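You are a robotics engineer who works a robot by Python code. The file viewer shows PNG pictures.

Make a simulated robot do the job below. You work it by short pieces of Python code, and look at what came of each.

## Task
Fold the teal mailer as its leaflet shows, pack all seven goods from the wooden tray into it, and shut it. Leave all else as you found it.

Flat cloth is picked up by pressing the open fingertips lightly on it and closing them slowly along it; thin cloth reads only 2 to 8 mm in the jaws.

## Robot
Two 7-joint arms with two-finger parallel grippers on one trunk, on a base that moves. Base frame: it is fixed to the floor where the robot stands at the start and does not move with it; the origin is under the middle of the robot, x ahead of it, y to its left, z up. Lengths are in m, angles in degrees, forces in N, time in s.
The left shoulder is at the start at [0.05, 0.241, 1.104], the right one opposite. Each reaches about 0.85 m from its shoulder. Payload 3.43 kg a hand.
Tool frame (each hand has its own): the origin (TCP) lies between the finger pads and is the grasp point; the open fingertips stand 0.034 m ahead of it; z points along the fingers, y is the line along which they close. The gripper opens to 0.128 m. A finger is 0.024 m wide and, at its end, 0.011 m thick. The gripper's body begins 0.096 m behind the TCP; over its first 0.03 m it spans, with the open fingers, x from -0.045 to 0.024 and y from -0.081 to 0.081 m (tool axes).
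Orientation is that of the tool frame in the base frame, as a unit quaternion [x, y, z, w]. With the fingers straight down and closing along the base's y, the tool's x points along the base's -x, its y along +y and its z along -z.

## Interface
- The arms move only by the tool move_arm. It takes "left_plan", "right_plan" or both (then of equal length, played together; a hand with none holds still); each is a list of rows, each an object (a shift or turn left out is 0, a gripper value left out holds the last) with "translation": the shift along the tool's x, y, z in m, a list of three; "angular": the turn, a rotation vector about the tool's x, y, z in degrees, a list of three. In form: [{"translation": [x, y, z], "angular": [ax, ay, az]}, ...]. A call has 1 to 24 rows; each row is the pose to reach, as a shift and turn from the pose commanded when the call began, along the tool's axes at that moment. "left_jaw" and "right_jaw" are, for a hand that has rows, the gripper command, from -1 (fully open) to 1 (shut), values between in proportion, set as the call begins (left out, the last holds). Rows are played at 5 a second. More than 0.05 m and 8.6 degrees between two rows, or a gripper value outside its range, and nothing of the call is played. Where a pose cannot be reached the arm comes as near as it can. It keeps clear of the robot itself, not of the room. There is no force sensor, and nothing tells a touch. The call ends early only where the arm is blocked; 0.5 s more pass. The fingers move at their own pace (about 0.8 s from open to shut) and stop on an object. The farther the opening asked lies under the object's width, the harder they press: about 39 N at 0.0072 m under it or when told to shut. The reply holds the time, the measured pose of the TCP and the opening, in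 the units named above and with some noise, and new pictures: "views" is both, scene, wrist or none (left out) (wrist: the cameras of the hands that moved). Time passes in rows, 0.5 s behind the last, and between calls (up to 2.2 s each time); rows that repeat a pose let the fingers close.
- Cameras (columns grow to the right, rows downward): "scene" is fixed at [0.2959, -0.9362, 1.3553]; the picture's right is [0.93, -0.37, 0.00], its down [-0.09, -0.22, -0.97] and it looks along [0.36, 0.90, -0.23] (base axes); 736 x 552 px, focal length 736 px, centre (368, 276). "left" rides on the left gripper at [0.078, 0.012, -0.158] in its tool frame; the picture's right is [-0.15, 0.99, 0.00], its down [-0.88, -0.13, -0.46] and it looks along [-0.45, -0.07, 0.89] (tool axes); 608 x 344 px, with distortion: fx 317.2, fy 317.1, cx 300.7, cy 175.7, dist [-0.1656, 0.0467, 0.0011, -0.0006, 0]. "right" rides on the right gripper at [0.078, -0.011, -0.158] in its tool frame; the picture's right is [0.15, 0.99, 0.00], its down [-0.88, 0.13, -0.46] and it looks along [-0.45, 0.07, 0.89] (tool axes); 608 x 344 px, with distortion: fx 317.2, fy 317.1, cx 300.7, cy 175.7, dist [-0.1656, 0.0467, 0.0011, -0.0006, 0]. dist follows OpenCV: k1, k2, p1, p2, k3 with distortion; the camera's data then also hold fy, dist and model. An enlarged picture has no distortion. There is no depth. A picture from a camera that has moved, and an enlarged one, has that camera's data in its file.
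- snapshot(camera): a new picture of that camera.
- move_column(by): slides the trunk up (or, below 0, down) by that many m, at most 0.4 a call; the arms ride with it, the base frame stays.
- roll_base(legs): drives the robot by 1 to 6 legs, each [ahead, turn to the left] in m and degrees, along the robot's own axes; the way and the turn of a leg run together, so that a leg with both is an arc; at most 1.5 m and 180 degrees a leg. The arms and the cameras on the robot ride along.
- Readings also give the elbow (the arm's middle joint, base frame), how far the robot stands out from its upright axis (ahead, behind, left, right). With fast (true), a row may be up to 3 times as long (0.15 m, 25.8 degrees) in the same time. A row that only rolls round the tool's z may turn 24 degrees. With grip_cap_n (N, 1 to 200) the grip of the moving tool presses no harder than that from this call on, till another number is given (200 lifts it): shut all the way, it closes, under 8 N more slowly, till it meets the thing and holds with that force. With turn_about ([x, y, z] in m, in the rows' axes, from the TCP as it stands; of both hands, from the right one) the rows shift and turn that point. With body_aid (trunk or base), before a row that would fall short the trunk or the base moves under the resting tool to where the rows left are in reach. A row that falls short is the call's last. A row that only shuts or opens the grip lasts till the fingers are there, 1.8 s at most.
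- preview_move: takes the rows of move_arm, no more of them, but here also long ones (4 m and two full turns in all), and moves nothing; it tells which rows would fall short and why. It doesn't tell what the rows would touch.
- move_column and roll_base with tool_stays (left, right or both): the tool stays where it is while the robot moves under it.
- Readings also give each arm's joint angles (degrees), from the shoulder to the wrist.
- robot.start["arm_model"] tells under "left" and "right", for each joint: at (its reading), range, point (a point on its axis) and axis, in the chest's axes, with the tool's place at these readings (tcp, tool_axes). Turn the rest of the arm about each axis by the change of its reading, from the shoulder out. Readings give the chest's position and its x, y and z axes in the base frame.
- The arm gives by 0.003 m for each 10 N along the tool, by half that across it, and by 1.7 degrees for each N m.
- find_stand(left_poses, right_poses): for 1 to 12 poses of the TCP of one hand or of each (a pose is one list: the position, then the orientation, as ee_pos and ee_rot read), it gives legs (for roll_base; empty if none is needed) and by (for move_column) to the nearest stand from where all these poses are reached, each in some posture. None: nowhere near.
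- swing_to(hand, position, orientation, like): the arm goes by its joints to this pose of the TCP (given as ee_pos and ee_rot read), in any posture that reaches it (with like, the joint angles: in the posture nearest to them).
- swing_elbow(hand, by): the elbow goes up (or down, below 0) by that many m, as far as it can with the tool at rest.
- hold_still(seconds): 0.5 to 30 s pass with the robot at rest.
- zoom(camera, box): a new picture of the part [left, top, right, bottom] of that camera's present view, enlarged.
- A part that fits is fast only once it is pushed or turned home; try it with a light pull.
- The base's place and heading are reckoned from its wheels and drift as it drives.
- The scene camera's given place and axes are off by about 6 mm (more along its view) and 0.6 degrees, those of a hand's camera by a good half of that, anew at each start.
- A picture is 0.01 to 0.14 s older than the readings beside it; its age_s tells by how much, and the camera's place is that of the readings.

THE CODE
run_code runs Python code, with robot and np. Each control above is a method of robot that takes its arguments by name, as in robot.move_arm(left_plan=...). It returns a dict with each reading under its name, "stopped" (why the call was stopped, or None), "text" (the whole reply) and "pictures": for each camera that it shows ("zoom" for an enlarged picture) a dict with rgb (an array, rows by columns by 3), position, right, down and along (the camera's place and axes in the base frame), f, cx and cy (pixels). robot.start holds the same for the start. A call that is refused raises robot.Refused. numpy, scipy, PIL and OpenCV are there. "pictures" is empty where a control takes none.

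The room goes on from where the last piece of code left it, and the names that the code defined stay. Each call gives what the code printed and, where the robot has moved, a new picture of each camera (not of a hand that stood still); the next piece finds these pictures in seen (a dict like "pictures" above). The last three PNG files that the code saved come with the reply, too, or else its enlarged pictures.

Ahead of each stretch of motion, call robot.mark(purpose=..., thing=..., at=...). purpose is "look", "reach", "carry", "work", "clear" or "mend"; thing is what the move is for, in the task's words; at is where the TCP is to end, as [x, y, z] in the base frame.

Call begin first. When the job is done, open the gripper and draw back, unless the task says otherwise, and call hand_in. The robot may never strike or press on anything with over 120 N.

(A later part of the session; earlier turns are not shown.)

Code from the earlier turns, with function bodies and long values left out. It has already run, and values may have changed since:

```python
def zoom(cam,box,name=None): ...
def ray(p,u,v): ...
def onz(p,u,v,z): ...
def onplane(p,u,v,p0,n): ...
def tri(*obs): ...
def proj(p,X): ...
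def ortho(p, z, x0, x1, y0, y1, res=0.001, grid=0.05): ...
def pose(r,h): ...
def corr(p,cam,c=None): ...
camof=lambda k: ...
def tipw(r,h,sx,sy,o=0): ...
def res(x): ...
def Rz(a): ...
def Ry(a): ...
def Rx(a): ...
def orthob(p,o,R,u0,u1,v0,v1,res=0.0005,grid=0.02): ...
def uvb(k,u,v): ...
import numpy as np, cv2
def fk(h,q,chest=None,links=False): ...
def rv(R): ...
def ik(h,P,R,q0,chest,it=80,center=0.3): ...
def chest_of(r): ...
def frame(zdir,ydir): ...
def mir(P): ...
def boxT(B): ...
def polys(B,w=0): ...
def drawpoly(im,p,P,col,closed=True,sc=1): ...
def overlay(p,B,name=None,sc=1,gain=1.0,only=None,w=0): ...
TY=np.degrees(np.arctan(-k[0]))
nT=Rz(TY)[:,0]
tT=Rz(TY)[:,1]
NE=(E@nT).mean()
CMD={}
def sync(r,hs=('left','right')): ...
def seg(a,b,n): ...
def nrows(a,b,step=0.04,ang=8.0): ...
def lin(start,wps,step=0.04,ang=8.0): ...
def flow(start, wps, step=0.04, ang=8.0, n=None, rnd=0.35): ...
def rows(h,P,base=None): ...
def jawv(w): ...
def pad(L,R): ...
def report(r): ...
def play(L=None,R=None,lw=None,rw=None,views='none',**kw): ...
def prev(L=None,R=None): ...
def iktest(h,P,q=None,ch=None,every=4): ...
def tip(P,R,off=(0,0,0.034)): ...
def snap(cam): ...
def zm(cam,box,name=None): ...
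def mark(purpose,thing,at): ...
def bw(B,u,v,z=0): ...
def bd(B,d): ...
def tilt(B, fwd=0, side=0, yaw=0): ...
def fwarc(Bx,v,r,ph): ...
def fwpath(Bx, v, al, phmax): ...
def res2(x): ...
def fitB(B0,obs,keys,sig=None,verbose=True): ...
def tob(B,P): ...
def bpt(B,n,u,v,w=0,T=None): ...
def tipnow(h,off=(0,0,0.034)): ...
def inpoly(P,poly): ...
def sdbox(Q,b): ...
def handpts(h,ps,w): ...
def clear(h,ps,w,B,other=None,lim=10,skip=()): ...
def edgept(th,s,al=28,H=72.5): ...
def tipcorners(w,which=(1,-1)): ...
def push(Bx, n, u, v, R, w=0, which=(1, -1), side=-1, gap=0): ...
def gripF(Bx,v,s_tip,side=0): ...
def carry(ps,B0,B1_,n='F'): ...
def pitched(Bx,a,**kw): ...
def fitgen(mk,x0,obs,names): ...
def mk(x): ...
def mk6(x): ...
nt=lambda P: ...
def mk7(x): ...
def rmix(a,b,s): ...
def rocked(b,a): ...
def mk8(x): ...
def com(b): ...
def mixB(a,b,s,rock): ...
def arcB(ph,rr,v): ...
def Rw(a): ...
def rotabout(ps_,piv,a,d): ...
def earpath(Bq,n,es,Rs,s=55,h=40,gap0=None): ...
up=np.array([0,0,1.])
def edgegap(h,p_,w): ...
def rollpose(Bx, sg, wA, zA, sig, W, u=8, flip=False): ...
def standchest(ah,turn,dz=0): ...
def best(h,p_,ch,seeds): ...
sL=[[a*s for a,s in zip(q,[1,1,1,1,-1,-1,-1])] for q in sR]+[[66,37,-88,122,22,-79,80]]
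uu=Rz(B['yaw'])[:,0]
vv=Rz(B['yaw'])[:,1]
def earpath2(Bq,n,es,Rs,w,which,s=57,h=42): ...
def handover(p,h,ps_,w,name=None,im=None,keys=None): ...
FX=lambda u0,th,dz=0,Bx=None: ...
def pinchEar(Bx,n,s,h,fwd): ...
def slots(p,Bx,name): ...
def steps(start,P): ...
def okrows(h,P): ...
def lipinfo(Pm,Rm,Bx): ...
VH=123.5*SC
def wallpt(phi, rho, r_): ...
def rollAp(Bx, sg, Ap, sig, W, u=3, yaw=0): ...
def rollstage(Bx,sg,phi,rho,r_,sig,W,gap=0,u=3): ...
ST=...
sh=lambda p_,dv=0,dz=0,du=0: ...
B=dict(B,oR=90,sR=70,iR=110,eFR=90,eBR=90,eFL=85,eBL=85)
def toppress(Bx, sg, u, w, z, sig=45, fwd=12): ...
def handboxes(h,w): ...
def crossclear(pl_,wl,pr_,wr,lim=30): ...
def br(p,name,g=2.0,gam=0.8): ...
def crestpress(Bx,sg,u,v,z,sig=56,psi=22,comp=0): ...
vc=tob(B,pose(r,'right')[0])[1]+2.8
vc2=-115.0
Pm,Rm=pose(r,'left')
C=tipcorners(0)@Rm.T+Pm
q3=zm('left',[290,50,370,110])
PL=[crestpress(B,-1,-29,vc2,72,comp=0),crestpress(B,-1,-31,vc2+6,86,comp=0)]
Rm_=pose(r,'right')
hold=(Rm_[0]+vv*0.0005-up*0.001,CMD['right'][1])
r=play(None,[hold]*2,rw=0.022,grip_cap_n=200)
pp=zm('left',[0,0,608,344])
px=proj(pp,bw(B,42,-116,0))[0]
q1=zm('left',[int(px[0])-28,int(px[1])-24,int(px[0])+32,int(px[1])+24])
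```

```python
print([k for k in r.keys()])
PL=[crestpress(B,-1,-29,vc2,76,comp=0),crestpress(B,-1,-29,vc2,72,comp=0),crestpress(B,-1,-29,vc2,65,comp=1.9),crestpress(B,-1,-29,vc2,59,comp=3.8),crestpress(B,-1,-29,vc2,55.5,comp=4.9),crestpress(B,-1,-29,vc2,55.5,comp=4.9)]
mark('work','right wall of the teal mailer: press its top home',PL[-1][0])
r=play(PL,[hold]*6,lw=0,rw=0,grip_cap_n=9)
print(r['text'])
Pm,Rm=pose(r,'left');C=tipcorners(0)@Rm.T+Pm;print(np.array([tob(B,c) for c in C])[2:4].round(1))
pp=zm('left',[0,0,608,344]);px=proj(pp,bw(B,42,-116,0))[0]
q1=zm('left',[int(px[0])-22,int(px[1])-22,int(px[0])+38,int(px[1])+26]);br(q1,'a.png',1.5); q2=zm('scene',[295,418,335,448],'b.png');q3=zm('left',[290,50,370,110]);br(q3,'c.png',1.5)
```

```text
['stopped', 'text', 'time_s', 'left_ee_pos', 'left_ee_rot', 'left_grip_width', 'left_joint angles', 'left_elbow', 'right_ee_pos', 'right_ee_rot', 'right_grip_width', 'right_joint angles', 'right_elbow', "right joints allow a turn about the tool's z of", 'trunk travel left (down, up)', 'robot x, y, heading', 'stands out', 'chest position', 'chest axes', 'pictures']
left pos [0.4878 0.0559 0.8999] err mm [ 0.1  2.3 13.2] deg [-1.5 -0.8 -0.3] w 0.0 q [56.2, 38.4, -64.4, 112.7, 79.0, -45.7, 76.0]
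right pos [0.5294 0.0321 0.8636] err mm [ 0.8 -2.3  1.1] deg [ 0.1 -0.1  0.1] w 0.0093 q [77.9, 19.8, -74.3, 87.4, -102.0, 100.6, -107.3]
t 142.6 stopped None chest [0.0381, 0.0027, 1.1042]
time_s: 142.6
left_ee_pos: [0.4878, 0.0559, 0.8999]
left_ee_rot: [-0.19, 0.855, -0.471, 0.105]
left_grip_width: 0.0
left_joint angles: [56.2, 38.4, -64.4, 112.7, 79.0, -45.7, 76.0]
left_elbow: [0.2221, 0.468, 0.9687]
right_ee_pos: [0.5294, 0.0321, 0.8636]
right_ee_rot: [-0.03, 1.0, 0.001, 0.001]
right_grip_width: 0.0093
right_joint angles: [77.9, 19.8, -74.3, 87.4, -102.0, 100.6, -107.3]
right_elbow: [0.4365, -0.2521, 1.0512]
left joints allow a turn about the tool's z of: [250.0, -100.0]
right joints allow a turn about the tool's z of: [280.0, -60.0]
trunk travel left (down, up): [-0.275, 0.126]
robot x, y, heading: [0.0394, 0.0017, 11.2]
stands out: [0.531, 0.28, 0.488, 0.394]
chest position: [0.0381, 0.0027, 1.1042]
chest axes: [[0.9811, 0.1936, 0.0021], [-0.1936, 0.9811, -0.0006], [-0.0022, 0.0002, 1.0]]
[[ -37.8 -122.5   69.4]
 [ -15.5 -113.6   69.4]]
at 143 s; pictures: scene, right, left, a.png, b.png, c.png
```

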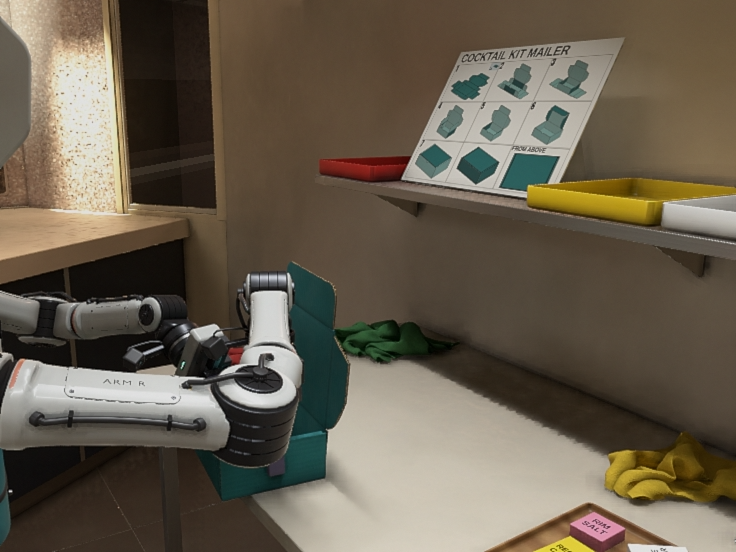

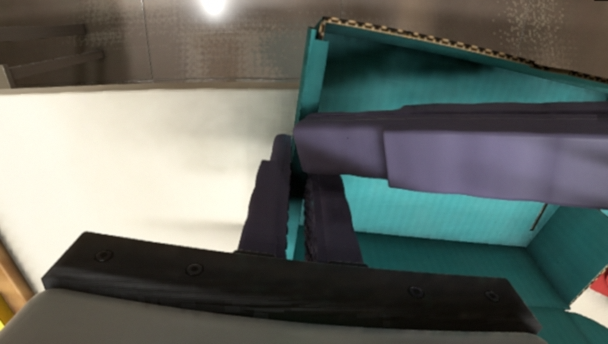

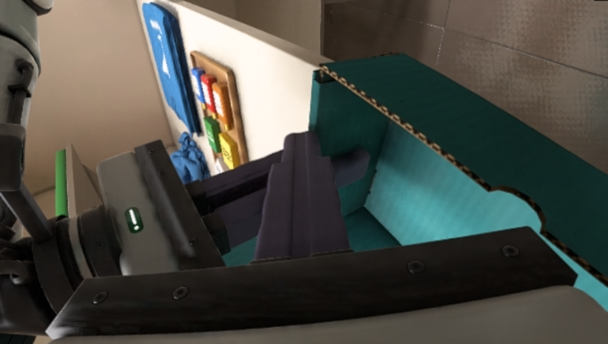

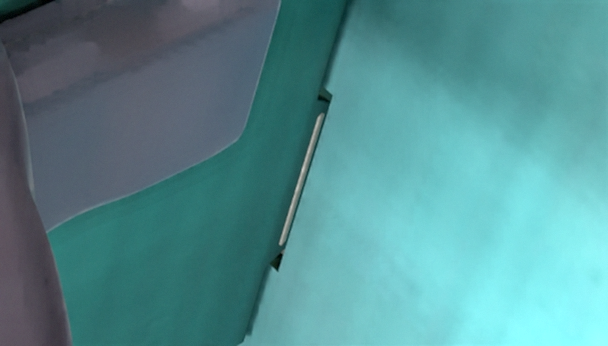

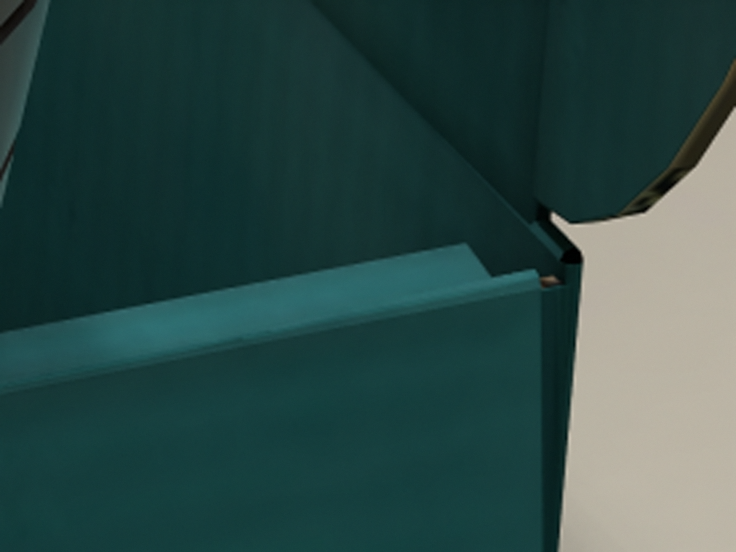

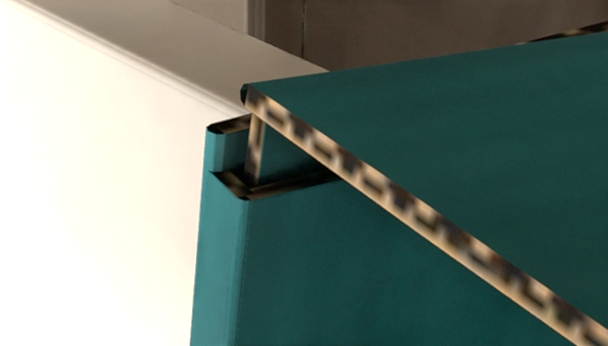

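```python
pr=zm('right',[0,0,608,344]);ps=zm('scene',[150,250,480,520]);pl=zm('left',[0,0,608,344])
Rm_=pose(r,'right');print(tob(B,Rm_[0]).round(1))
B=dict(B,sR=85,iR=95,F=86.5,B=86)
dv=(tob(B,Rm_[0])[1]+VH-3.3)/1e3;B['x']+=vv[0]*dv+uu[0]*0.0015;B['y']+=vv[1]*dv+uu[1]*0.0015
slots(pr,B,'or.png');overlay(ps,B,'os.png')
def boxat(n_,t_,yaw,Bx): 
    P=nT*n_+tT*t_;return dict(Bx,x=P[0],y=P[1],yaw=yaw)
Bt=boxat(NE+0.0435,0.025,TY+4,B)
print(nt(bw(B,0,0)),[round(float((NE-bw(Bt,0,v)@nT)*1e3)) for v in (-123,0,123,240,370)])
GR=carry(hold,B,Bt,'base');print(GR[0]-hold[0])
def rollstageL(Bx,phi,rho,r_,sig,u,fwd=0,gap=0,W=0.045):
    p_,Ap,Cp=rollstage(Bx,1,phi,rho,r_,sig,W,gap=gap,u=u)
    if fwd:
        A=bw(Bx,u,VH-Ap[0],Ap[1]);R=tilt(Bx,fwd=fwd,side=-sig);p_=(A+R@(p_[1].T@(p_[0]-A)),R)
    return p_
ch=chest_of(r);q=r['left_joint angles']
for st in ((0,0,38,90,-64,6),(20,0,38,88,-64,6),(41,0,40,70,-55,5),(67,6,40,65,-20,0),(90,14,38,58,3,0),(90,143,56,0,3,0)):
    p_=rollstageL(Bt,*st);o=best('left',p_,ch,sL+[q,[20,50,-20,90,70,-70,160]])
    print(st,tob(Bt,p_[0]).round(0),edgegap('left',p_,0.045),None if o is None else (o[0].round(0).tolist(),round(o[3])))
```

```text
[   4.9 -122.8   60.1]
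[0.539 0.046 0.804] [-52, -43, -35, -27, -18]
[ 0.0209 -0.0174  0.    ]
(0, 0, 38, 90, -64, 6) [-68. 274. -36.] 13.7 ([49.0, 62.0, -100.0, 62.0, 12.0, 84.0, 130.0], 31)
(20, 0, 38, 88, -64, 6) [-68. 268.   5.] 13.4 ([57.0, 70.0, -104.0, 74.0, 11.0, 78.0, 133.0], 37)
(41, 0, 40, 70, -55, 5) [-58. 257.  56.] 22.9 ([3.0, 59.0, -4.0, 92.0, 129.0, -77.0, 4.0], 35)
(67, 6, 40, 65, -20, 0) [-20. 211.  94.] 52.0 ([30.0, 61.0, -28.0, 90.0, 127.0, -77.0, 13.0], 37)
(90, 14, 38, 58, 3, 0) [  3. 161. 105.] 61.4 ([45.0, 56.0, -40.0, 92.0, 119.0, -73.0, 24.0], 42)
(90, 143, 56, 0, 3, 0) [  3. 104.  63.] 32.0 ([100.0, 31.0, -104.0, 92.0, 98.0, -81.0, 64.0], 34)
at 143 s; pictures: or.png, os.png
```

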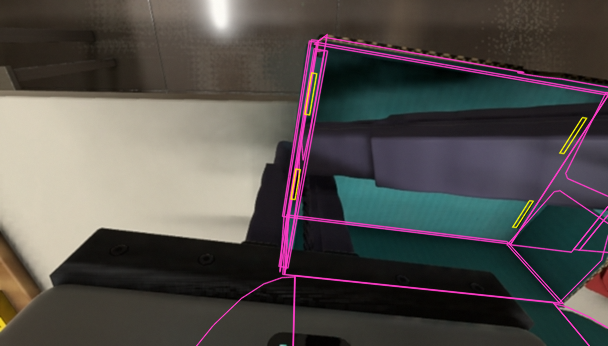

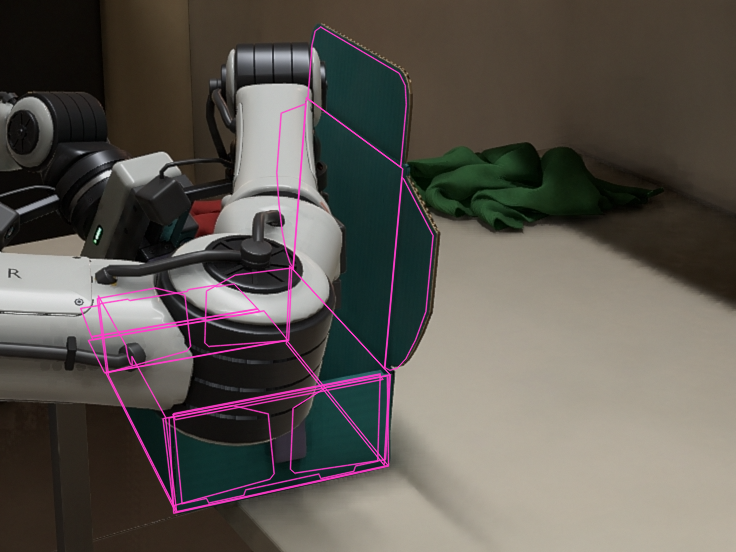

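```python
STL=[(0,0,38,86,-64,6),(13,0,38,85,-64,6),(27,0,38,80,-63,6),(41,0,40,73,-56,5),(54,3,40,68,-38,3),(67,6,40,65,-20,1),(79,9,39,62,-6,0),(90,14,38,58,3,0)]+[(a,b,c,d,3,0) for a,b,c,d in ST[5:]]
def rollL(Bx): return [rollstageL(Bx,*st) for st in STL]
RL=rollL(Bt)
for st,p_ in zip(STL[:6],RL): print(st,edgegap('left',p_,0.045),clear('left',p_,0.045,dict(Bt,oL=st[0],sL=st[1]/2,iL=st[1]/2),lim=6)[:3])
under=rollstageL(Bt,0,0,38,86,-64,6,gap=8)
l0=CMD['left'];uT=Rz(Bt['yaw'])[:,0];vT=Rz(Bt['yaw'])[:,1]
f1=crestpress(B,-1,-29,vc2,73);f2=crestpress(B,-1,-33,vc2+14,92)
f3=tip(bw(Bt,-35,60,125),rmix(l0[1],under[1],0.3));f4=tip(bw(Bt,-85,215,95),rmix(l0[1],under[1],0.75))
f5=(under[0]-uT*0.046+up*0.055,under[1]);f6=(under[0]-uT*0.042,under[1])
PL=[f1,f2]+flow(f2,[f3,f4,f5,f6],step=0.046)
print(len(PL))
for a_ in PL: print(tob(Bt,a_[0]).round(0),clear('left',a_,0.045,Bt)[:2],edgegap('left',a_,0.045))
t_=prev(PL[::2]+[f6,under]+RL[::2],None)
iktest('left',PL+[under]+RL,every=2)
```

```text
(0, 0, 38, 86, -64, 6) 13.8 [(-2.7, 'tip-', 'iL'), (-1.5, 'fin-', 'iL')]
(13, 0, 38, 85, -64, 6) 13.8 [(-1.2, 'fin-', 'iL'), (-0.6, 'tip-', 'iL')]
(27, 0, 38, 80, -63, 6) 24.1 [(-0.8, 'tip-', 'iL'), (2.9, 'fin-', 'iL')]
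(41, 0, 40, 73, -56, 5) 22.6 [(-0.6, 'tip-', 'iL')]
(54, 3, 40, 68, -38, 3) 36.9 [(-0.7, 'tip-', 'iL')]
(67, 6, 40, 65, -20, 1) 51.9 [(-0.5, 'tip-', 'iL')]
12
[-47. -64. 101.] [] 56.9
[-48. -50. 120.] [] 75.9
[-45.  -5. 126.] [] 82.7
[-43.  40. 132.] [] 89.6
[-44.  85. 135.] [] 92.9
[-52. 129. 130.] [] 89.0
[-65. 171. 120.] [] 82.5
[-78. 213. 109.] [] 78.3
[-92. 249.  87.] [] 70.2
[-104.  265.   47.] [] 63.0
[-112.  275.    4.] [] 58.6
[-110.  276.  -42.] [] 55.6
every row is in reach
0 [ 57.  38. -64. 113.  78. -48.  78.] e 0.0000 a 0.0 margin 31 elbow [0.22 0.46 0.97]
2 [ 54.  48. -57. 117.  91. -48.  68.] e 0.0000 a 0.0 margin 27 elbow [0.18 0.5  0.98]
4 [ 39.  61. -41. 115. 114. -49.  43.] e 0.0000 a 0.0 margin 29 elbow [0.1  0.53 0.99]
6 [  8.  65. -12. 111. 130. -59.  19.] e 0.0000 a 0.0 margin 33 elbow [0.02 0.53 0.97]
8 [ -9.  50.  13. 100. 129. -81.   9.] e 0.0000 a 0.0 margin 34 elbow [-0.02  0.48  0.91]
10 [ -9.  40.  13.  83. 127. -94.  -7.] e 0.0000 a 0.0 margin 21 elbow [-0.01  0.45  0.87]
12 [  5.  38.   3.  64. 122. -97. -14.] e 0.0000 a 0.0 margin 18 elbow [0.05 0.44 0.86]
14 [  3.  40.   6.  73. 124. -94.  -8.] e 0.0000 a 0.0 margin 21 elbow [0.03 0.45 0.87]
16 [  3.  48.   6.  91. 120. -87.   8.] e 0.0000 a 0.0 margin 28 elbow [0.03 0.48 0.9 ]
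18 [ 23.  50. -10.  91. 115. -85.  19.] e 0.0000 a 0.0 margin 30 elbow [0.09 0.5  0.93]
20 [ 37.  48. -23.  92. 108. -83.  29.] e 0.0000 a 0.0 margin 32 elbow [0.14 0.5  0.94]
22 [ 49.  48. -37.  97. 100. -82.  40.] e 0.0000 a 0.0 margin 33 elbow [0.17 0.5  0.97]
24 [ 65.  46. -55.  98.  93. -86.  51.] e 0.0000 a 0.0 margin 29 elbow [0.2  0.5  1.02]
26 [ 80.  40. -74.  96.  90. -89.  59.] e 0.0000 a 0.0 margin 26 elbow [0.25 0.48 1.07]
28 [ 89.  32. -89.  92.  89. -90.  65.] e 0.0000 a 0.0 margin 25 elbow [0.28 0.45 1.1 ]
at 143 s; pictures: scene
```

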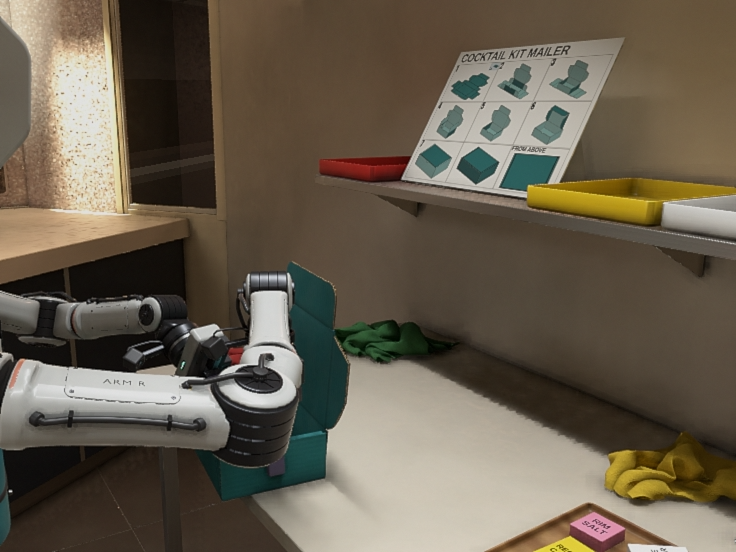

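```python
STL[0]=(0,0,43,88,-64,6);STL[1]=(13,0,43,86,-64,6);STL[2]=(27,0,42,80,-63,6)
PL1=PL[:8]
h0=(Rm_[0]+up*0.0005,hold[1]);GR=carry(h0,B,Bt,'base')
PR=[h0,h0,h0]+seg(h0,GR,5)
print(steps(CMD['left'],PL1),steps(CMD['right'],PR))
t_=prev(PL1,PR)
if 'every row' in t_ and okrows('left',PL1):
    mark('carry','teal mailer: turn it so the left side wall overhangs the table edge',GR[0])
    r=play(PL1,PR,lw=0,rw=0,grip_cap_n=200)
    B=Bt
    pl=zm('left',[0,0,608,344]); pr=zm('right',[0,0,608,344]); ps=zm('scene',[150,250,480,520])
    slots(pl,B,'ol.png'); slots(pr,B,'or.png'); overlay(ps,B,'os.png',1)
```

```text
[(18, 0.0), (24, 0.0), (45, 2.9), (45, 2.9), (45, 3.1), (45, 3.5), (45, 3.6), (45, 3.7)] [(3, 0.0), (0, 0.0), (0, 0.0), (5, 2.4), (5, 2.4), (5, 2.4), (5, 2.4), (5, 2.4)]
every row is in reach
left pos [0.3829 0.3153 0.9137] err mm [-1.   1.5  1.1] deg [-0.1  0.   0.1] w 0.0 q [10.2, 82.7, -29.3, 106.6, 160.6, -55.3, -9.8]
right pos [0.5519 0.0145 0.8641] err mm [ 1.1 -0.4  0. ] deg [0.1 0.1 0. ] w 0.0088 q [79.0, 21.6, -74.9, 84.6, -101.2, 99.8, -123.5]
t 145.1 stopped None chest [0.0399, 0.0048, 1.104]
at 145 s; pictures: scene, right, left, ol.png, or.png, os.png
```

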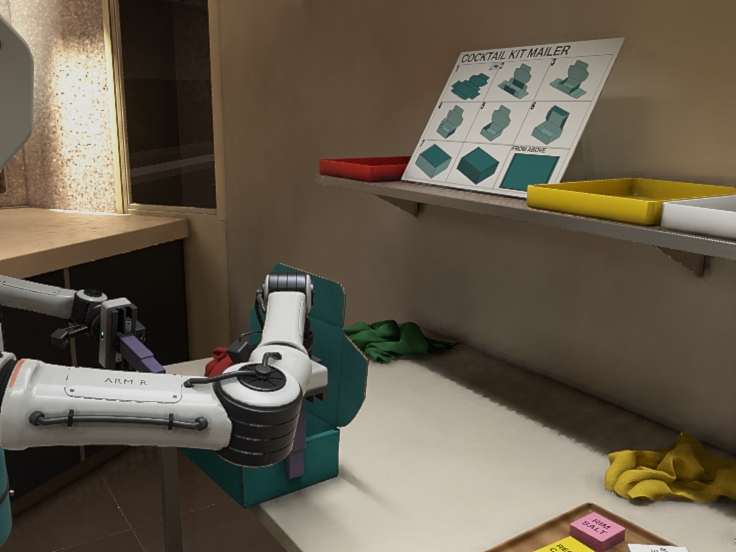

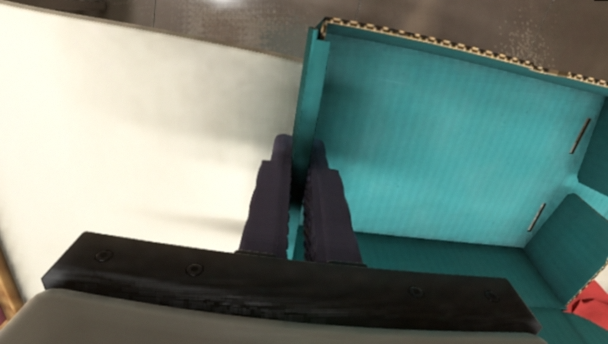

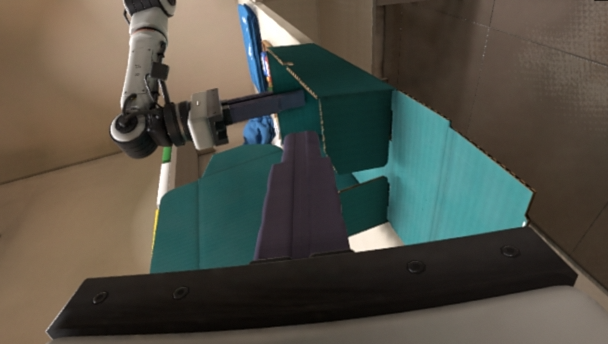

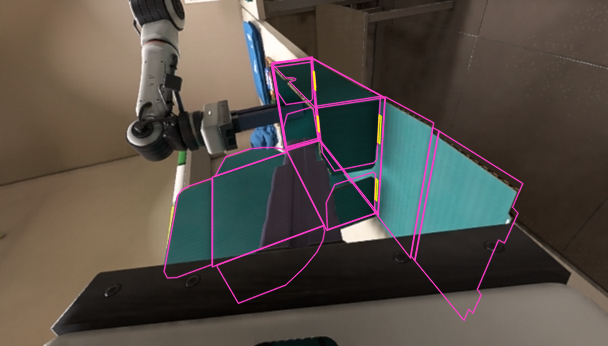

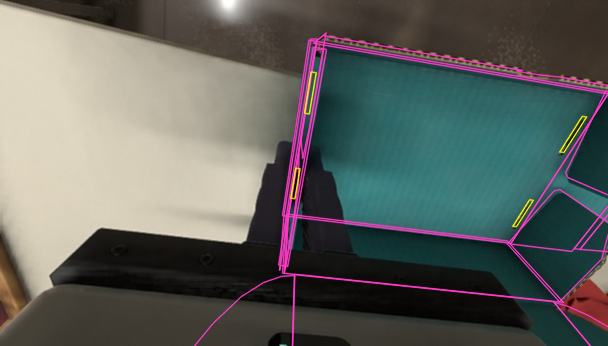

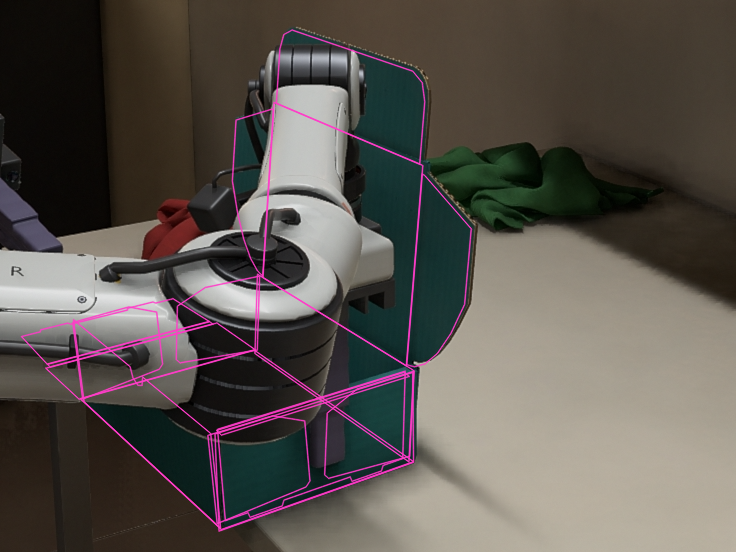

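```python
q1=zm('left',[330,80,470,250]);q2=zm('right',[500,90,608,270]);q3=zm('left',[380,70,560,240])
slots(q1,B,'a.png');slots(q2,B,'b.png');slots(q3,B,'c.png')
```

```text
at 145 s; pictures: a.png, b.png, c.png
```

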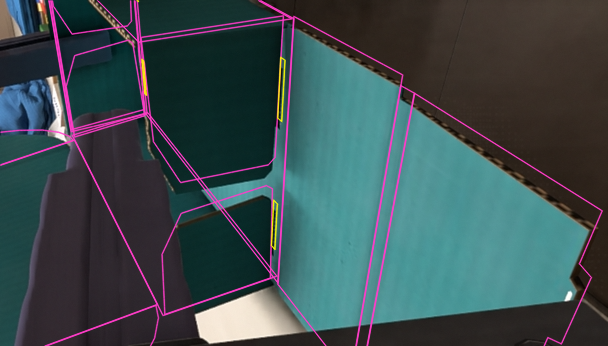

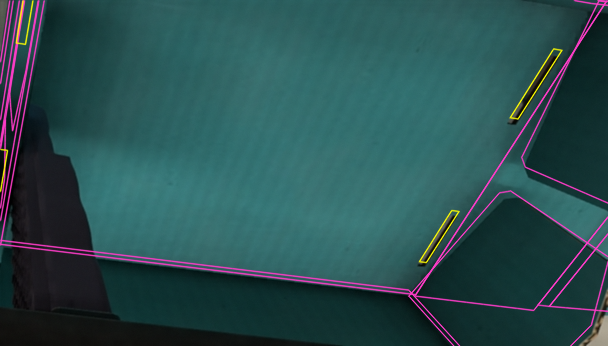

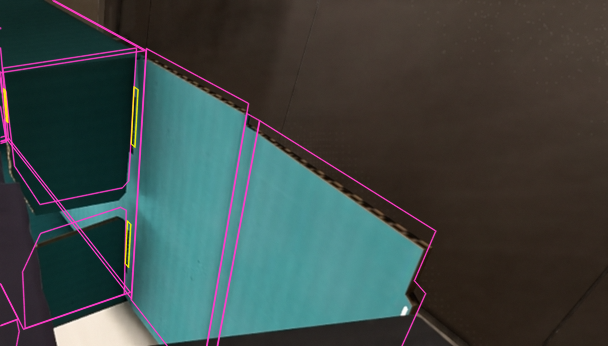

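```python
ob=[(q1,1,'iL',(-73.5,272.5),(590,229)),(q1,1,'oL',(-80.5,196),(400,85)),(q1,1,'oL',(-80.5,123.5),(295,27)),(q1,1,'eFL',(-134,193.5,-3),(174,192)),(q1,1,'eFL',(-86.5,193.5,-3),(268,177)),
(q1,1,'eBL',(86.5,193.5,-3),(267,198)),(q1,1,'eBL',(134,193.5,-3),(178,228)),(q2,1,'base',(-25.5,116),(512,123)),(q2,1,'base',(58,116),(421,265)),(q2,1,'eBL',(86.5,193.5),(518,197)),(q2,1,'eFL',(-86.5,193.5),(528,177)),
(pr,1,'oR',(-80.5,-196,-3),(308,40))]
B=fitB(B,ob,['x','y','yaw','eFL','eBL'])
uu=Rz(B['yaw'])[:,0];vv=Rz(B['yaw'])[:,1]
print('R',tob(B,pose(r,'right')[0]).round(1))
RL=rollL(B);under=rollstageL(B,0,0,43,88,-64,6,gap=9)
f5=(under[0]-uu*0.046+up*0.055,under[1]);f6=(under[0]-uu*0.042,under[1])
PL=flow(CMD['left'],[f5,f6,under],step=0.04)
for a_ in PL: print(tob(B,a_[0]).round(0),clear('left',a_,0.045,B)[:2],edgegap('left',a_,0.045))
PL2=PL+RL[:13]
print(len(PL2),steps(CMD['left'],PL2),[edgegap('left',a_,0.045) for a_ in RL[:6]]);t_=prev(PL2,None)
```

```text
{'x': 518.0, 'y': 129.9, 'yaw': 14.9, 'eFL': 83.3, 'eBL': 81.7} res mm [2.5, -1.2, 0.6, 0.0, -0.6, -1.7, 5.1, 0.1, 2.5, -1.6, 2.9, 0.4, 4.2, -0.5, -1.2, 0.7, -1.6, 0.8, -2.9, 0.8, -1.8, -2.6, 2.1, 0.3]
R [   3.  -120.3   60.6]
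[-91. 232.  81.] [] 61.8
[-100.  251.   53.] [] 55.8
[-109.  270.   24.] [] 51.1
[-112.  280.   -9.] [] 53.3
[-103.  280.  -42.] [] 43.9
[-68. 280. -44.] [(2.5, 'fin-', 'iL'), (7.5, 'tip-', 'iL')] 8.8
19 [(35, 3.6), (35, 3.6), (35, 3.4), (35, 1.9), (34, 0.0), (35, 0.0), (9, 0.0), (29, 2.0), (33, 6.0), (33, 7.1), (36, 5.4), (35, 3.6), (31, 3.2), (27, 4.0), (20, 5.0), (9, 8.0), (7, 8.0), (6, 8.0), (8, 8.0)] [8.8, 8.8, 20.3, 19.9, 36.9, 51.9]
every row is in reach
at 145 s; pictures: scene
```

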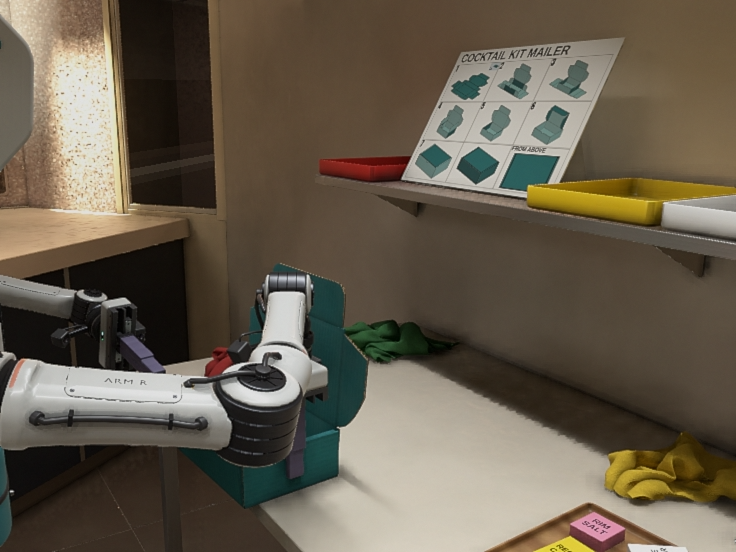

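```python
STL[0]=(0,0,43,88,-66,8);STL[1]=(13,0,43,86,-66,8);STL[2]=(27,0,42,80,-64,7)
RL=rollL(B);under=rollstageL(B,0,0,43,88,-66,8,gap=12)
f5=(under[0]-uu*0.044+up*0.055,under[1]);f6=(under[0]-uu*0.040,under[1])
PL=flow(CMD['left'],[f5,f6,under],step=0.04)+RL[:6]
print([edgegap('left',a_,0.045) for a_ in PL],[clear('left',a_,0.045,B)[:1] for a_ in PL[:7]])
t_=prev(PL,None)
if 'every row' in t_ and okrows('left',PL):
    mark('work','left side wall of the teal mailer: fold it up',PL[-1][0])
    r=play(PL,None,lw=0.045)
    Bq=dict(B,oL=67,sL=3,iL=3,eFL=87,eBL=87)
    pl=zm('left',[0,0,608,344]); pr=zm('right',[330,20,608,320]); ps=zm('scene',[150,250,480,520])
    slots(pl,Bq,'ol.png'); slots(pr,Bq,'or.png'); overlay(ps,Bq,'os.png',1)
```

```text
[61.4, 55.3, 55.1, 58.9, 51.1, 16.3, 16.3, 16.3, 21.3, 19.9, 36.9, 51.9] [[], [], [], [], [], [(5.9, 'fin-', 'iL')], [(-1.4, 'tip-', 'iL')]]
every row is in reach
left pos [0.4438 0.3298 0.8972] err mm [ 0.2  1.  -0. ] deg [-0.1  0.1 -0. ] w 0.0448 q [28.5, 58.8, -23.6, 90.3, 124.9, -78.1, 14.4]
right pos [0.5519 0.0147 0.864 ] err mm [ 1.1 -0.2 -0.1] deg [ 0.2  0.3 -0.6] w 0.0088 q [79.0, 21.6, -74.8, 84.5, -101.2, 99.8, -123.2]
t 148.1 stopped None chest [0.0398, 0.0049, 1.1041]
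at 148 s; pictures: scene, left, ol.png, or.png, os.png
```

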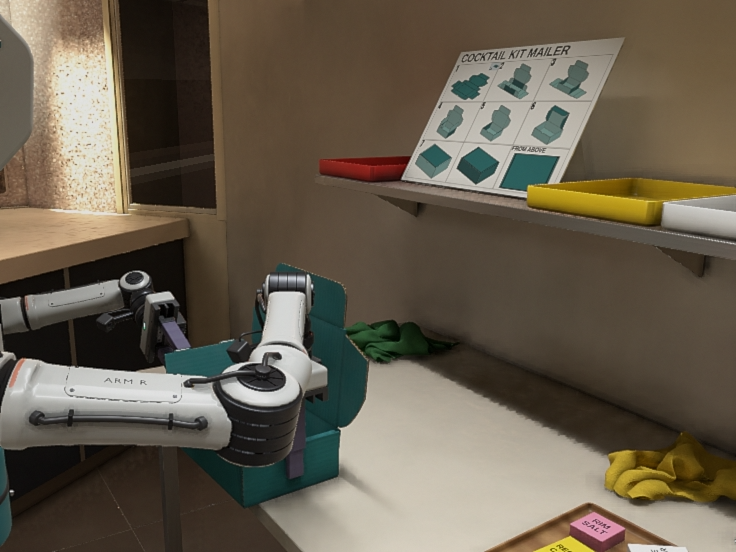

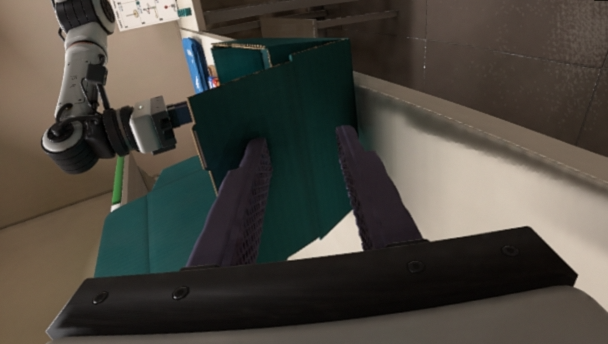

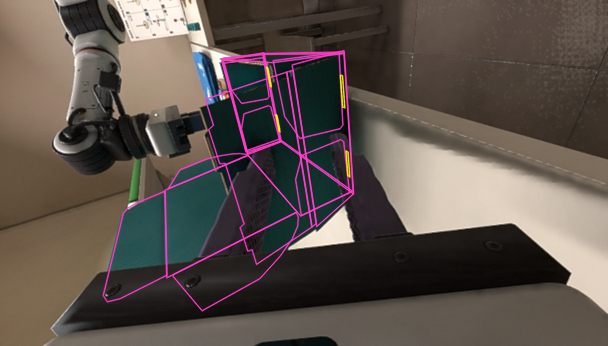

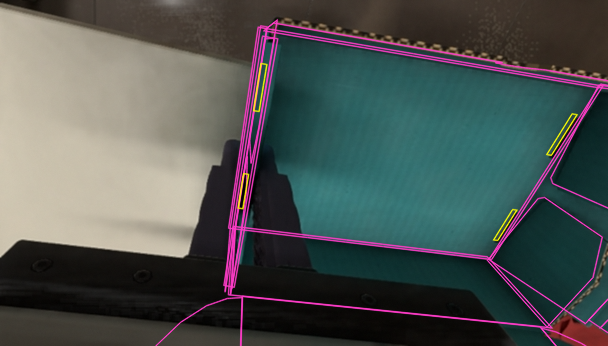

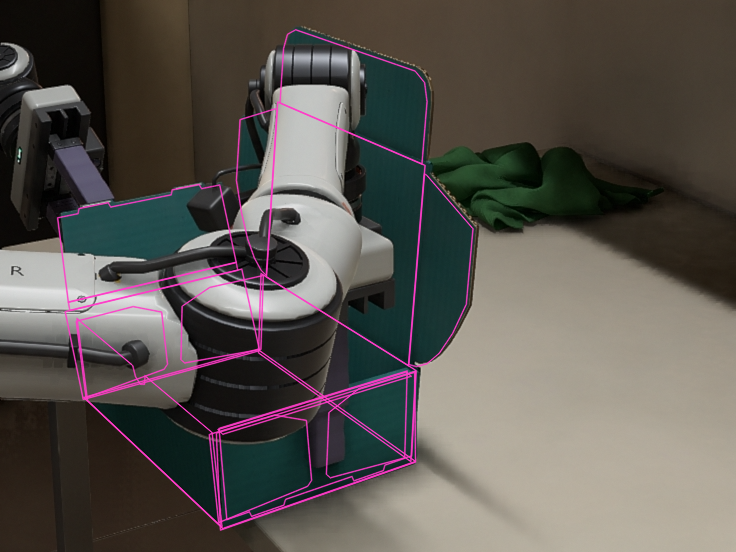

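```python
sh=lambda p_,dv=0,dz=0,du=0:(p_[0]+vv*dv/1e3+up*dz/1e3+uu*du/1e3,p_[1])
PL=RL[6:-1]+[sh(RL[-1],2),sh(RL[-1],7,-3)]
print([clear('left',a_,0.045,dict(B,oL=90,sL=70,iL=70),skip=('iL','sL','oL','eFL','eBL'),lim=15)[:1] for a_ in PL])
t_=prev(PL,None)
if 'every row' in t_ and okrows('left',PL):
    mark('work','left inner wall of the teal mailer: roll it over the ears and down',PL[-1][0])
    r=play(PL,None)
    Bq=dict(B,oL=85,sL=76,iL=72,eFL=88,eBL=88)
    pl=zm('left',[0,0,608,344]); pr=zm('right',[330,20,608,320]); ps=zm('scene',[150,250,480,520])
    slots(pl,Bq,'ol.png'); slots(pr,Bq,'or.png'); overlay(ps,Bq,'os.png',1)
```

```text
[[], [], [], [], [], [], [], [], [], [], []]
every row is in reach
left pos [0.4936 0.2365 0.8642] err mm [ 1.3 -1.3  0.7] deg [-0.1 -0.2  0.2] w 0.0453 q [74.3, 30.1, -68.6, 92.8, 76.6, -103.5, 62.5]
right pos [0.5495 0.0146 0.8635] err mm [-1.3 -0.3 -0.6] deg [ 0.1  0.  -0.1] w 0.0088 q [79.2, 21.6, -74.8, 84.7, -101.1, 99.9, -123.3]
t 150.7 stopped None chest [0.04, 0.0046, 1.1022]
at 151 s; pictures: scene, left, ol.png, or.png, os.png
```

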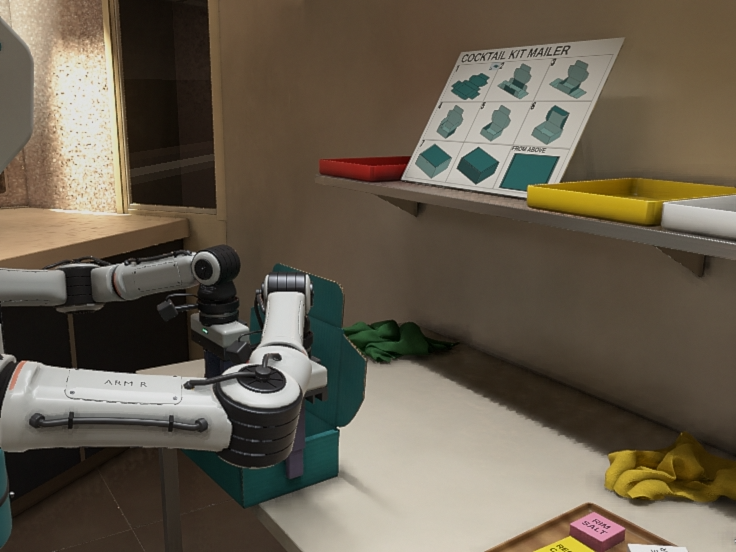

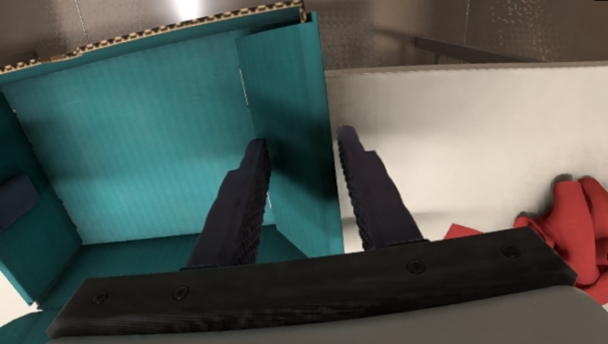

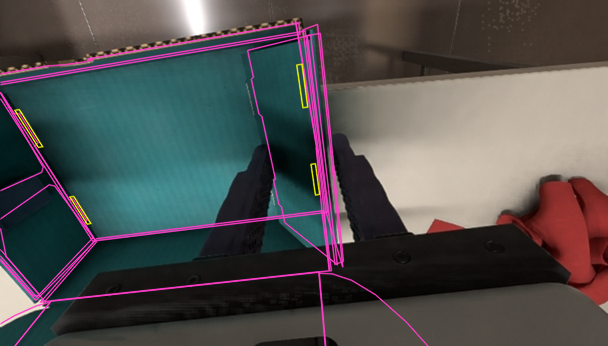

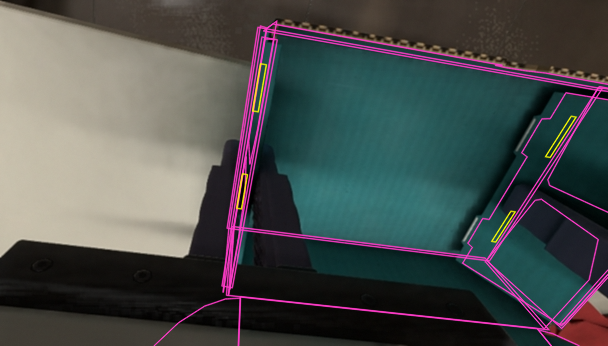

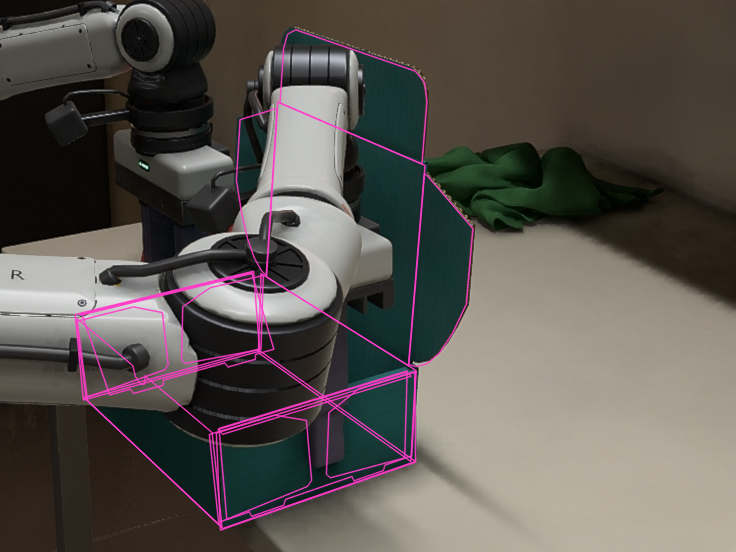

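```python
SQ=tip(bw(B,4,119.2,25.5),tilt(B))
mark('work','left inner wall of the teal mailer: press it out against the ears',SQ[0])
r=play([SQ]*3,None,lw=0,grip_cap_n=32)
B=dict(B,oL=90,sL=74,iL=106,eFL=90,eBL=90)
print('L',tob(B,pose(r,'left')[0]).round(1),'R',tob(B,pose(r,'right')[0]).round(1))
pl=zm('left',[0,0,608,344]); q1=zm('right',[500,90,608,270]);br(q1,'a.png',1.6)
q2=zm('left',[20,80,150,260]);br(q2,'b.png',1.6)
slots(pl,B,'ol.png')
```

```text
left pos [0.4904 0.2435 0.8632] err mm [-0.7 -2.6  0.2] deg [-0.8 -0.3  0.1] w 0.0194 q [73.8, 31.7, -68.0, 93.4, 77.0, -103.0, 61.4]
right pos [0.5498 0.0166 0.862 ] err mm [-1.   1.7 -2.1] deg [ 0.2 -0.1 -0.1] w 0.0088 q [79.1, 21.6, -74.7, 84.8, -101.2, 99.8, -123.2]
t 151.9 stopped None chest [0.0399, 0.0046, 1.1023]
L [  2.6 116.9  59.7] R [   1.5 -117.7   58.5]
at 152 s; pictures: scene, left, a.png, b.png, ol.png
```

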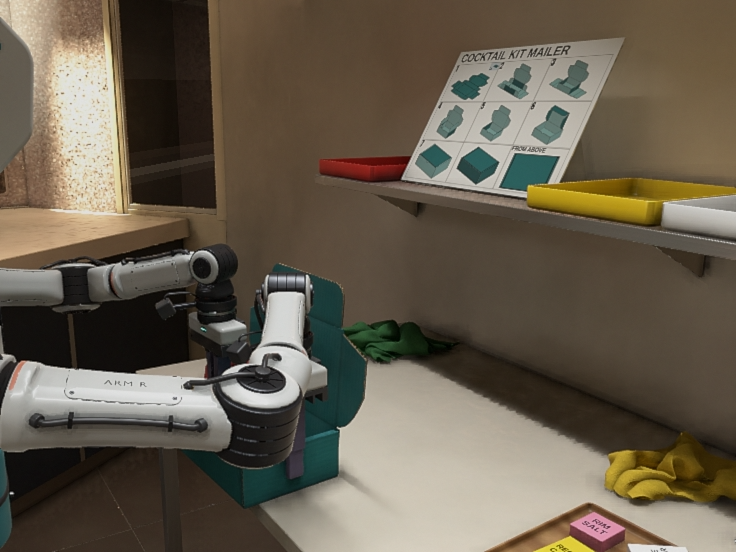

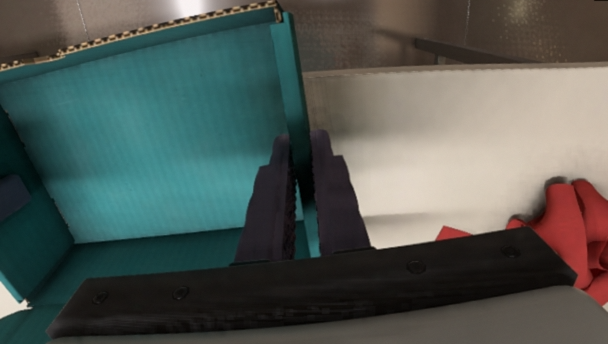

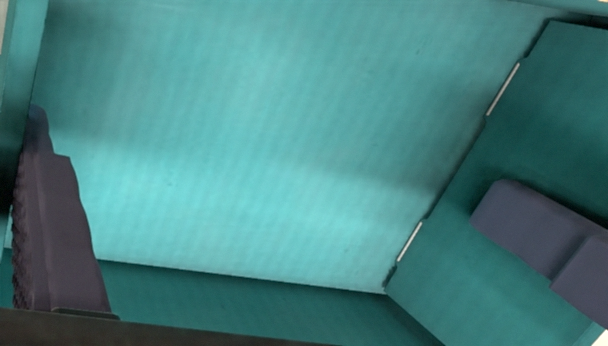

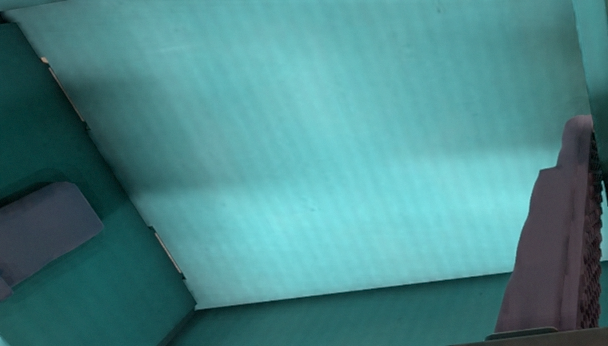

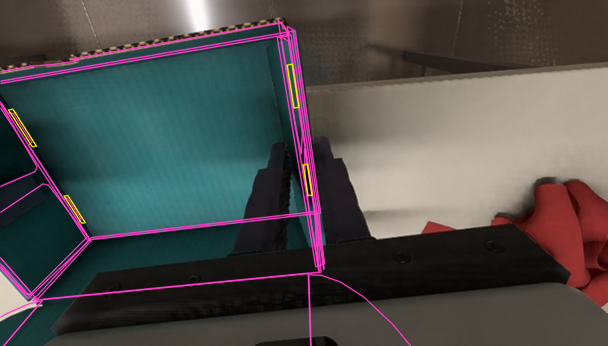

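```python
PL=[tip(bw(B,4,118.5,z),tilt(B)) for z in (17,11,14,14)]
mark('work','left inner wall of the teal mailer: press it out against the ears',PL[-1][0])
r=play(PL,None,lw=0,grip_cap_n=200)
print('L',tob(B,pose(r,'left')[0]).round(1),'R',tob(B,pose(r,'right')[0]).round(1))
pl=zm('left',[0,0,608,344]); q1=zm('right',[500,90,608,270]);br(q1,'a.png',1.6)
q2=zm('left',[270,0,340,60]);br(q2,'b.png',1.6)
slots(pl,B,'ol.png')
```

```text
left pos [0.4915 0.246  0.8622] err mm [ 0.2  0.6 10.7] deg [0.2 0.1 0. ] w 0.0083 q [73.9, 31.3, -68.2, 92.7, 76.5, -103.7, 61.1]
right pos [0.5489 0.0145 0.8627] err mm [-1.9 -0.4 -1.4] deg [ 0.1  0.  -0.3] w 0.0088 q [79.1, 21.6, -74.8, 84.6, -101.2, 99.9, -123.2]
t 153.3 stopped None chest [0.0373, 0.0041, 1.1019]
L [  4.4 119.   58.7] R [   0.1 -119.5   59.2]
at 153 s; pictures: scene, a.png, b.png, ol.png
```

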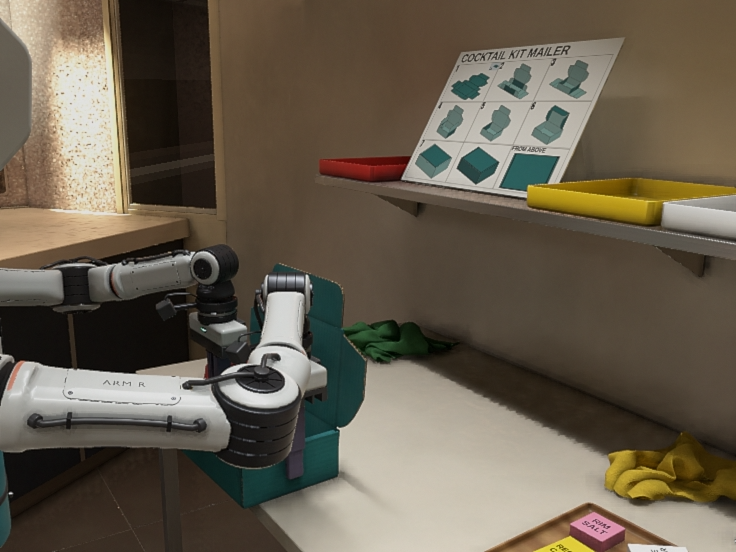

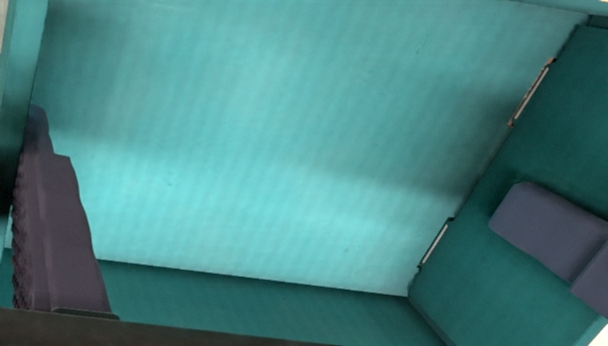

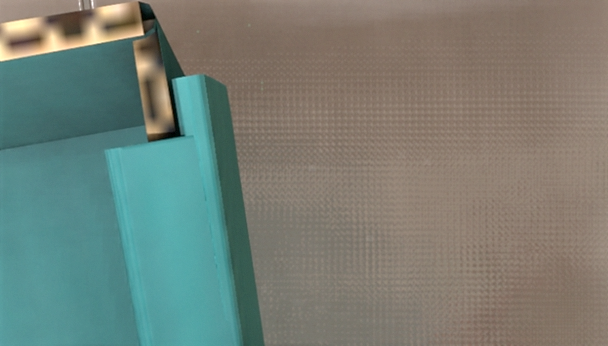

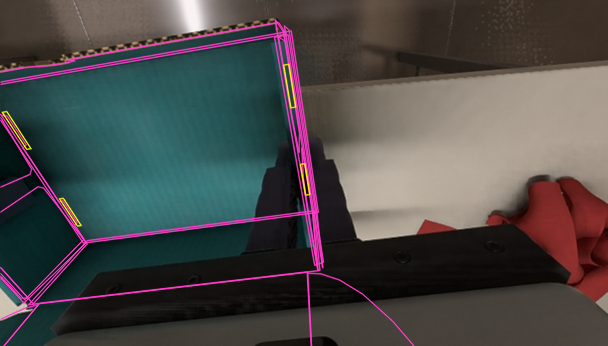

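```python
Lh=(pose(r,'left')[0]-up*0.001,CMD['left'][1])
mark('work','left wall of the teal mailer: hold it lightly against the ears',Lh[0])
r=play([Lh],None,lw=0,grip_cap_n=9)
vL=tob(B,pose(r,'left')[0])[1];uL=tob(B,pose(r,'left')[0])[0];vc=vL-5.3;UPR=uL-33;print(vL,uL)
r0=CMD['right'];TP=crestpress(B,1,UPR,vc,88)
g1=(r0[0]+up*0.0015,r0[1]);g2=(r0[0]+up*0.012,r0[1]);g3=(r0[0]+up*0.055,r0[1])
g4=tip(bw(B,-12,-70,103),rmix(r0[1],TP[1],0.3));g5=tip(bw(B,UPR-8,55,103),rmix(r0[1],TP[1],0.97))
PR=[g1,g2,g3]+flow(g3,[g4,g5,TP],step=0.04)
for a_ in PR: print(tob(B,a_[0]).round(0),clear('right',a_,0.022,B)[:2],crossclear(Lh,0.009,a_,0.022)[:1])
t_=prev(None,PR)
if 'every row' in t_ and okrows('right',PR):
    mark('reach','top of the left wall of the teal mailer',TP[0])
    r=play(None,PR,rw=0.022,grip_cap_n=200)
    pr=zm('right',[0,0,608,344]);px=proj(pr,bw(B,42,116,0))[0];px2=proj(pr,bw(B,-76,119,72))[0]
    q1=zm('right',[int(px[0])-30,int(px[1])-24,int(px[0])+30,int(px[1])+24]);br(q1,'a.png',1.5)
    q3=zm('right',[int(px2[0])-40,int(px2[1])-30,int(px2[0])+40,int(px2[1])+30]);br(q3,'b.png',1.5);slots(pr,B,'or.png')
```

```text
left pos [0.4916 0.2464 0.8622] err mm [0.1 0.4 1. ] deg [0.2 0.1 0.1] w 0.0091 q [74.1, 31.7, -69.0, 93.1, 76.8, -103.0, 61.4]
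right pos [0.5493 0.014  0.8645] err mm [-1.5 -0.9  0.4] deg [ 0.1  0.  -0.2] w 0.0088 q [78.9, 21.7, -74.9, 84.8, -101.4, 99.6, -123.3]
t 154.1 stopped None chest [0.0406, 0.0045, 1.1044]
119.35315319094529 4.552096391443577
[   2. -120.   62.] [(5.8, 'fin+', 'iR'), (5.8, 'fin+', 'sR')] []
[   2. -120.   73.] [(5.8, 'fin+', 'iR'), (5.8, 'fin+', 'sR')] []
[   2. -120.  116.] [] []
[  -5. -103.  124.] [] []
[-12. -85. 131.] [] []
[-18. -66. 133.] [] []
[-24. -46. 132.] [] []
[-31. -25. 129.] [] []
[-37.  -4. 127.] [] []
[-42.  20. 124.] [] [(19.5, 'rfin+', 'lbody')]
[-43.  56. 120.] [] [(9.5, 'lbody', 'rfin+')]
[-37.  93. 116.] [(5.5, 'tip-', 'iL'), (5.5, 'tip-', 'sL')] [(1.9, 'lfin+', 'rtip+')]
every row is in reach
left pos [0.4915 0.2462 0.8622] err mm [0.  0.2 1. ] deg [0.  0.  0.1] w 0.0091 q [74.2, 31.7, -68.8, 93.2, 77.0, -103.1, 61.4]
right pos [0.4561 0.2096 0.9181] err mm [-2.2 -1.  -1.1] deg [-0.1 -0.4 -0. ] w 0.022 q [61.2, 22.7, -67.7, 109.7, -119.5, 52.1, -82.2]
t 157.6 stopped None chest [0.04, 0.0038, 1.1028]
at 158 s; pictures: scene, right, a.png, b.png, or.png
```

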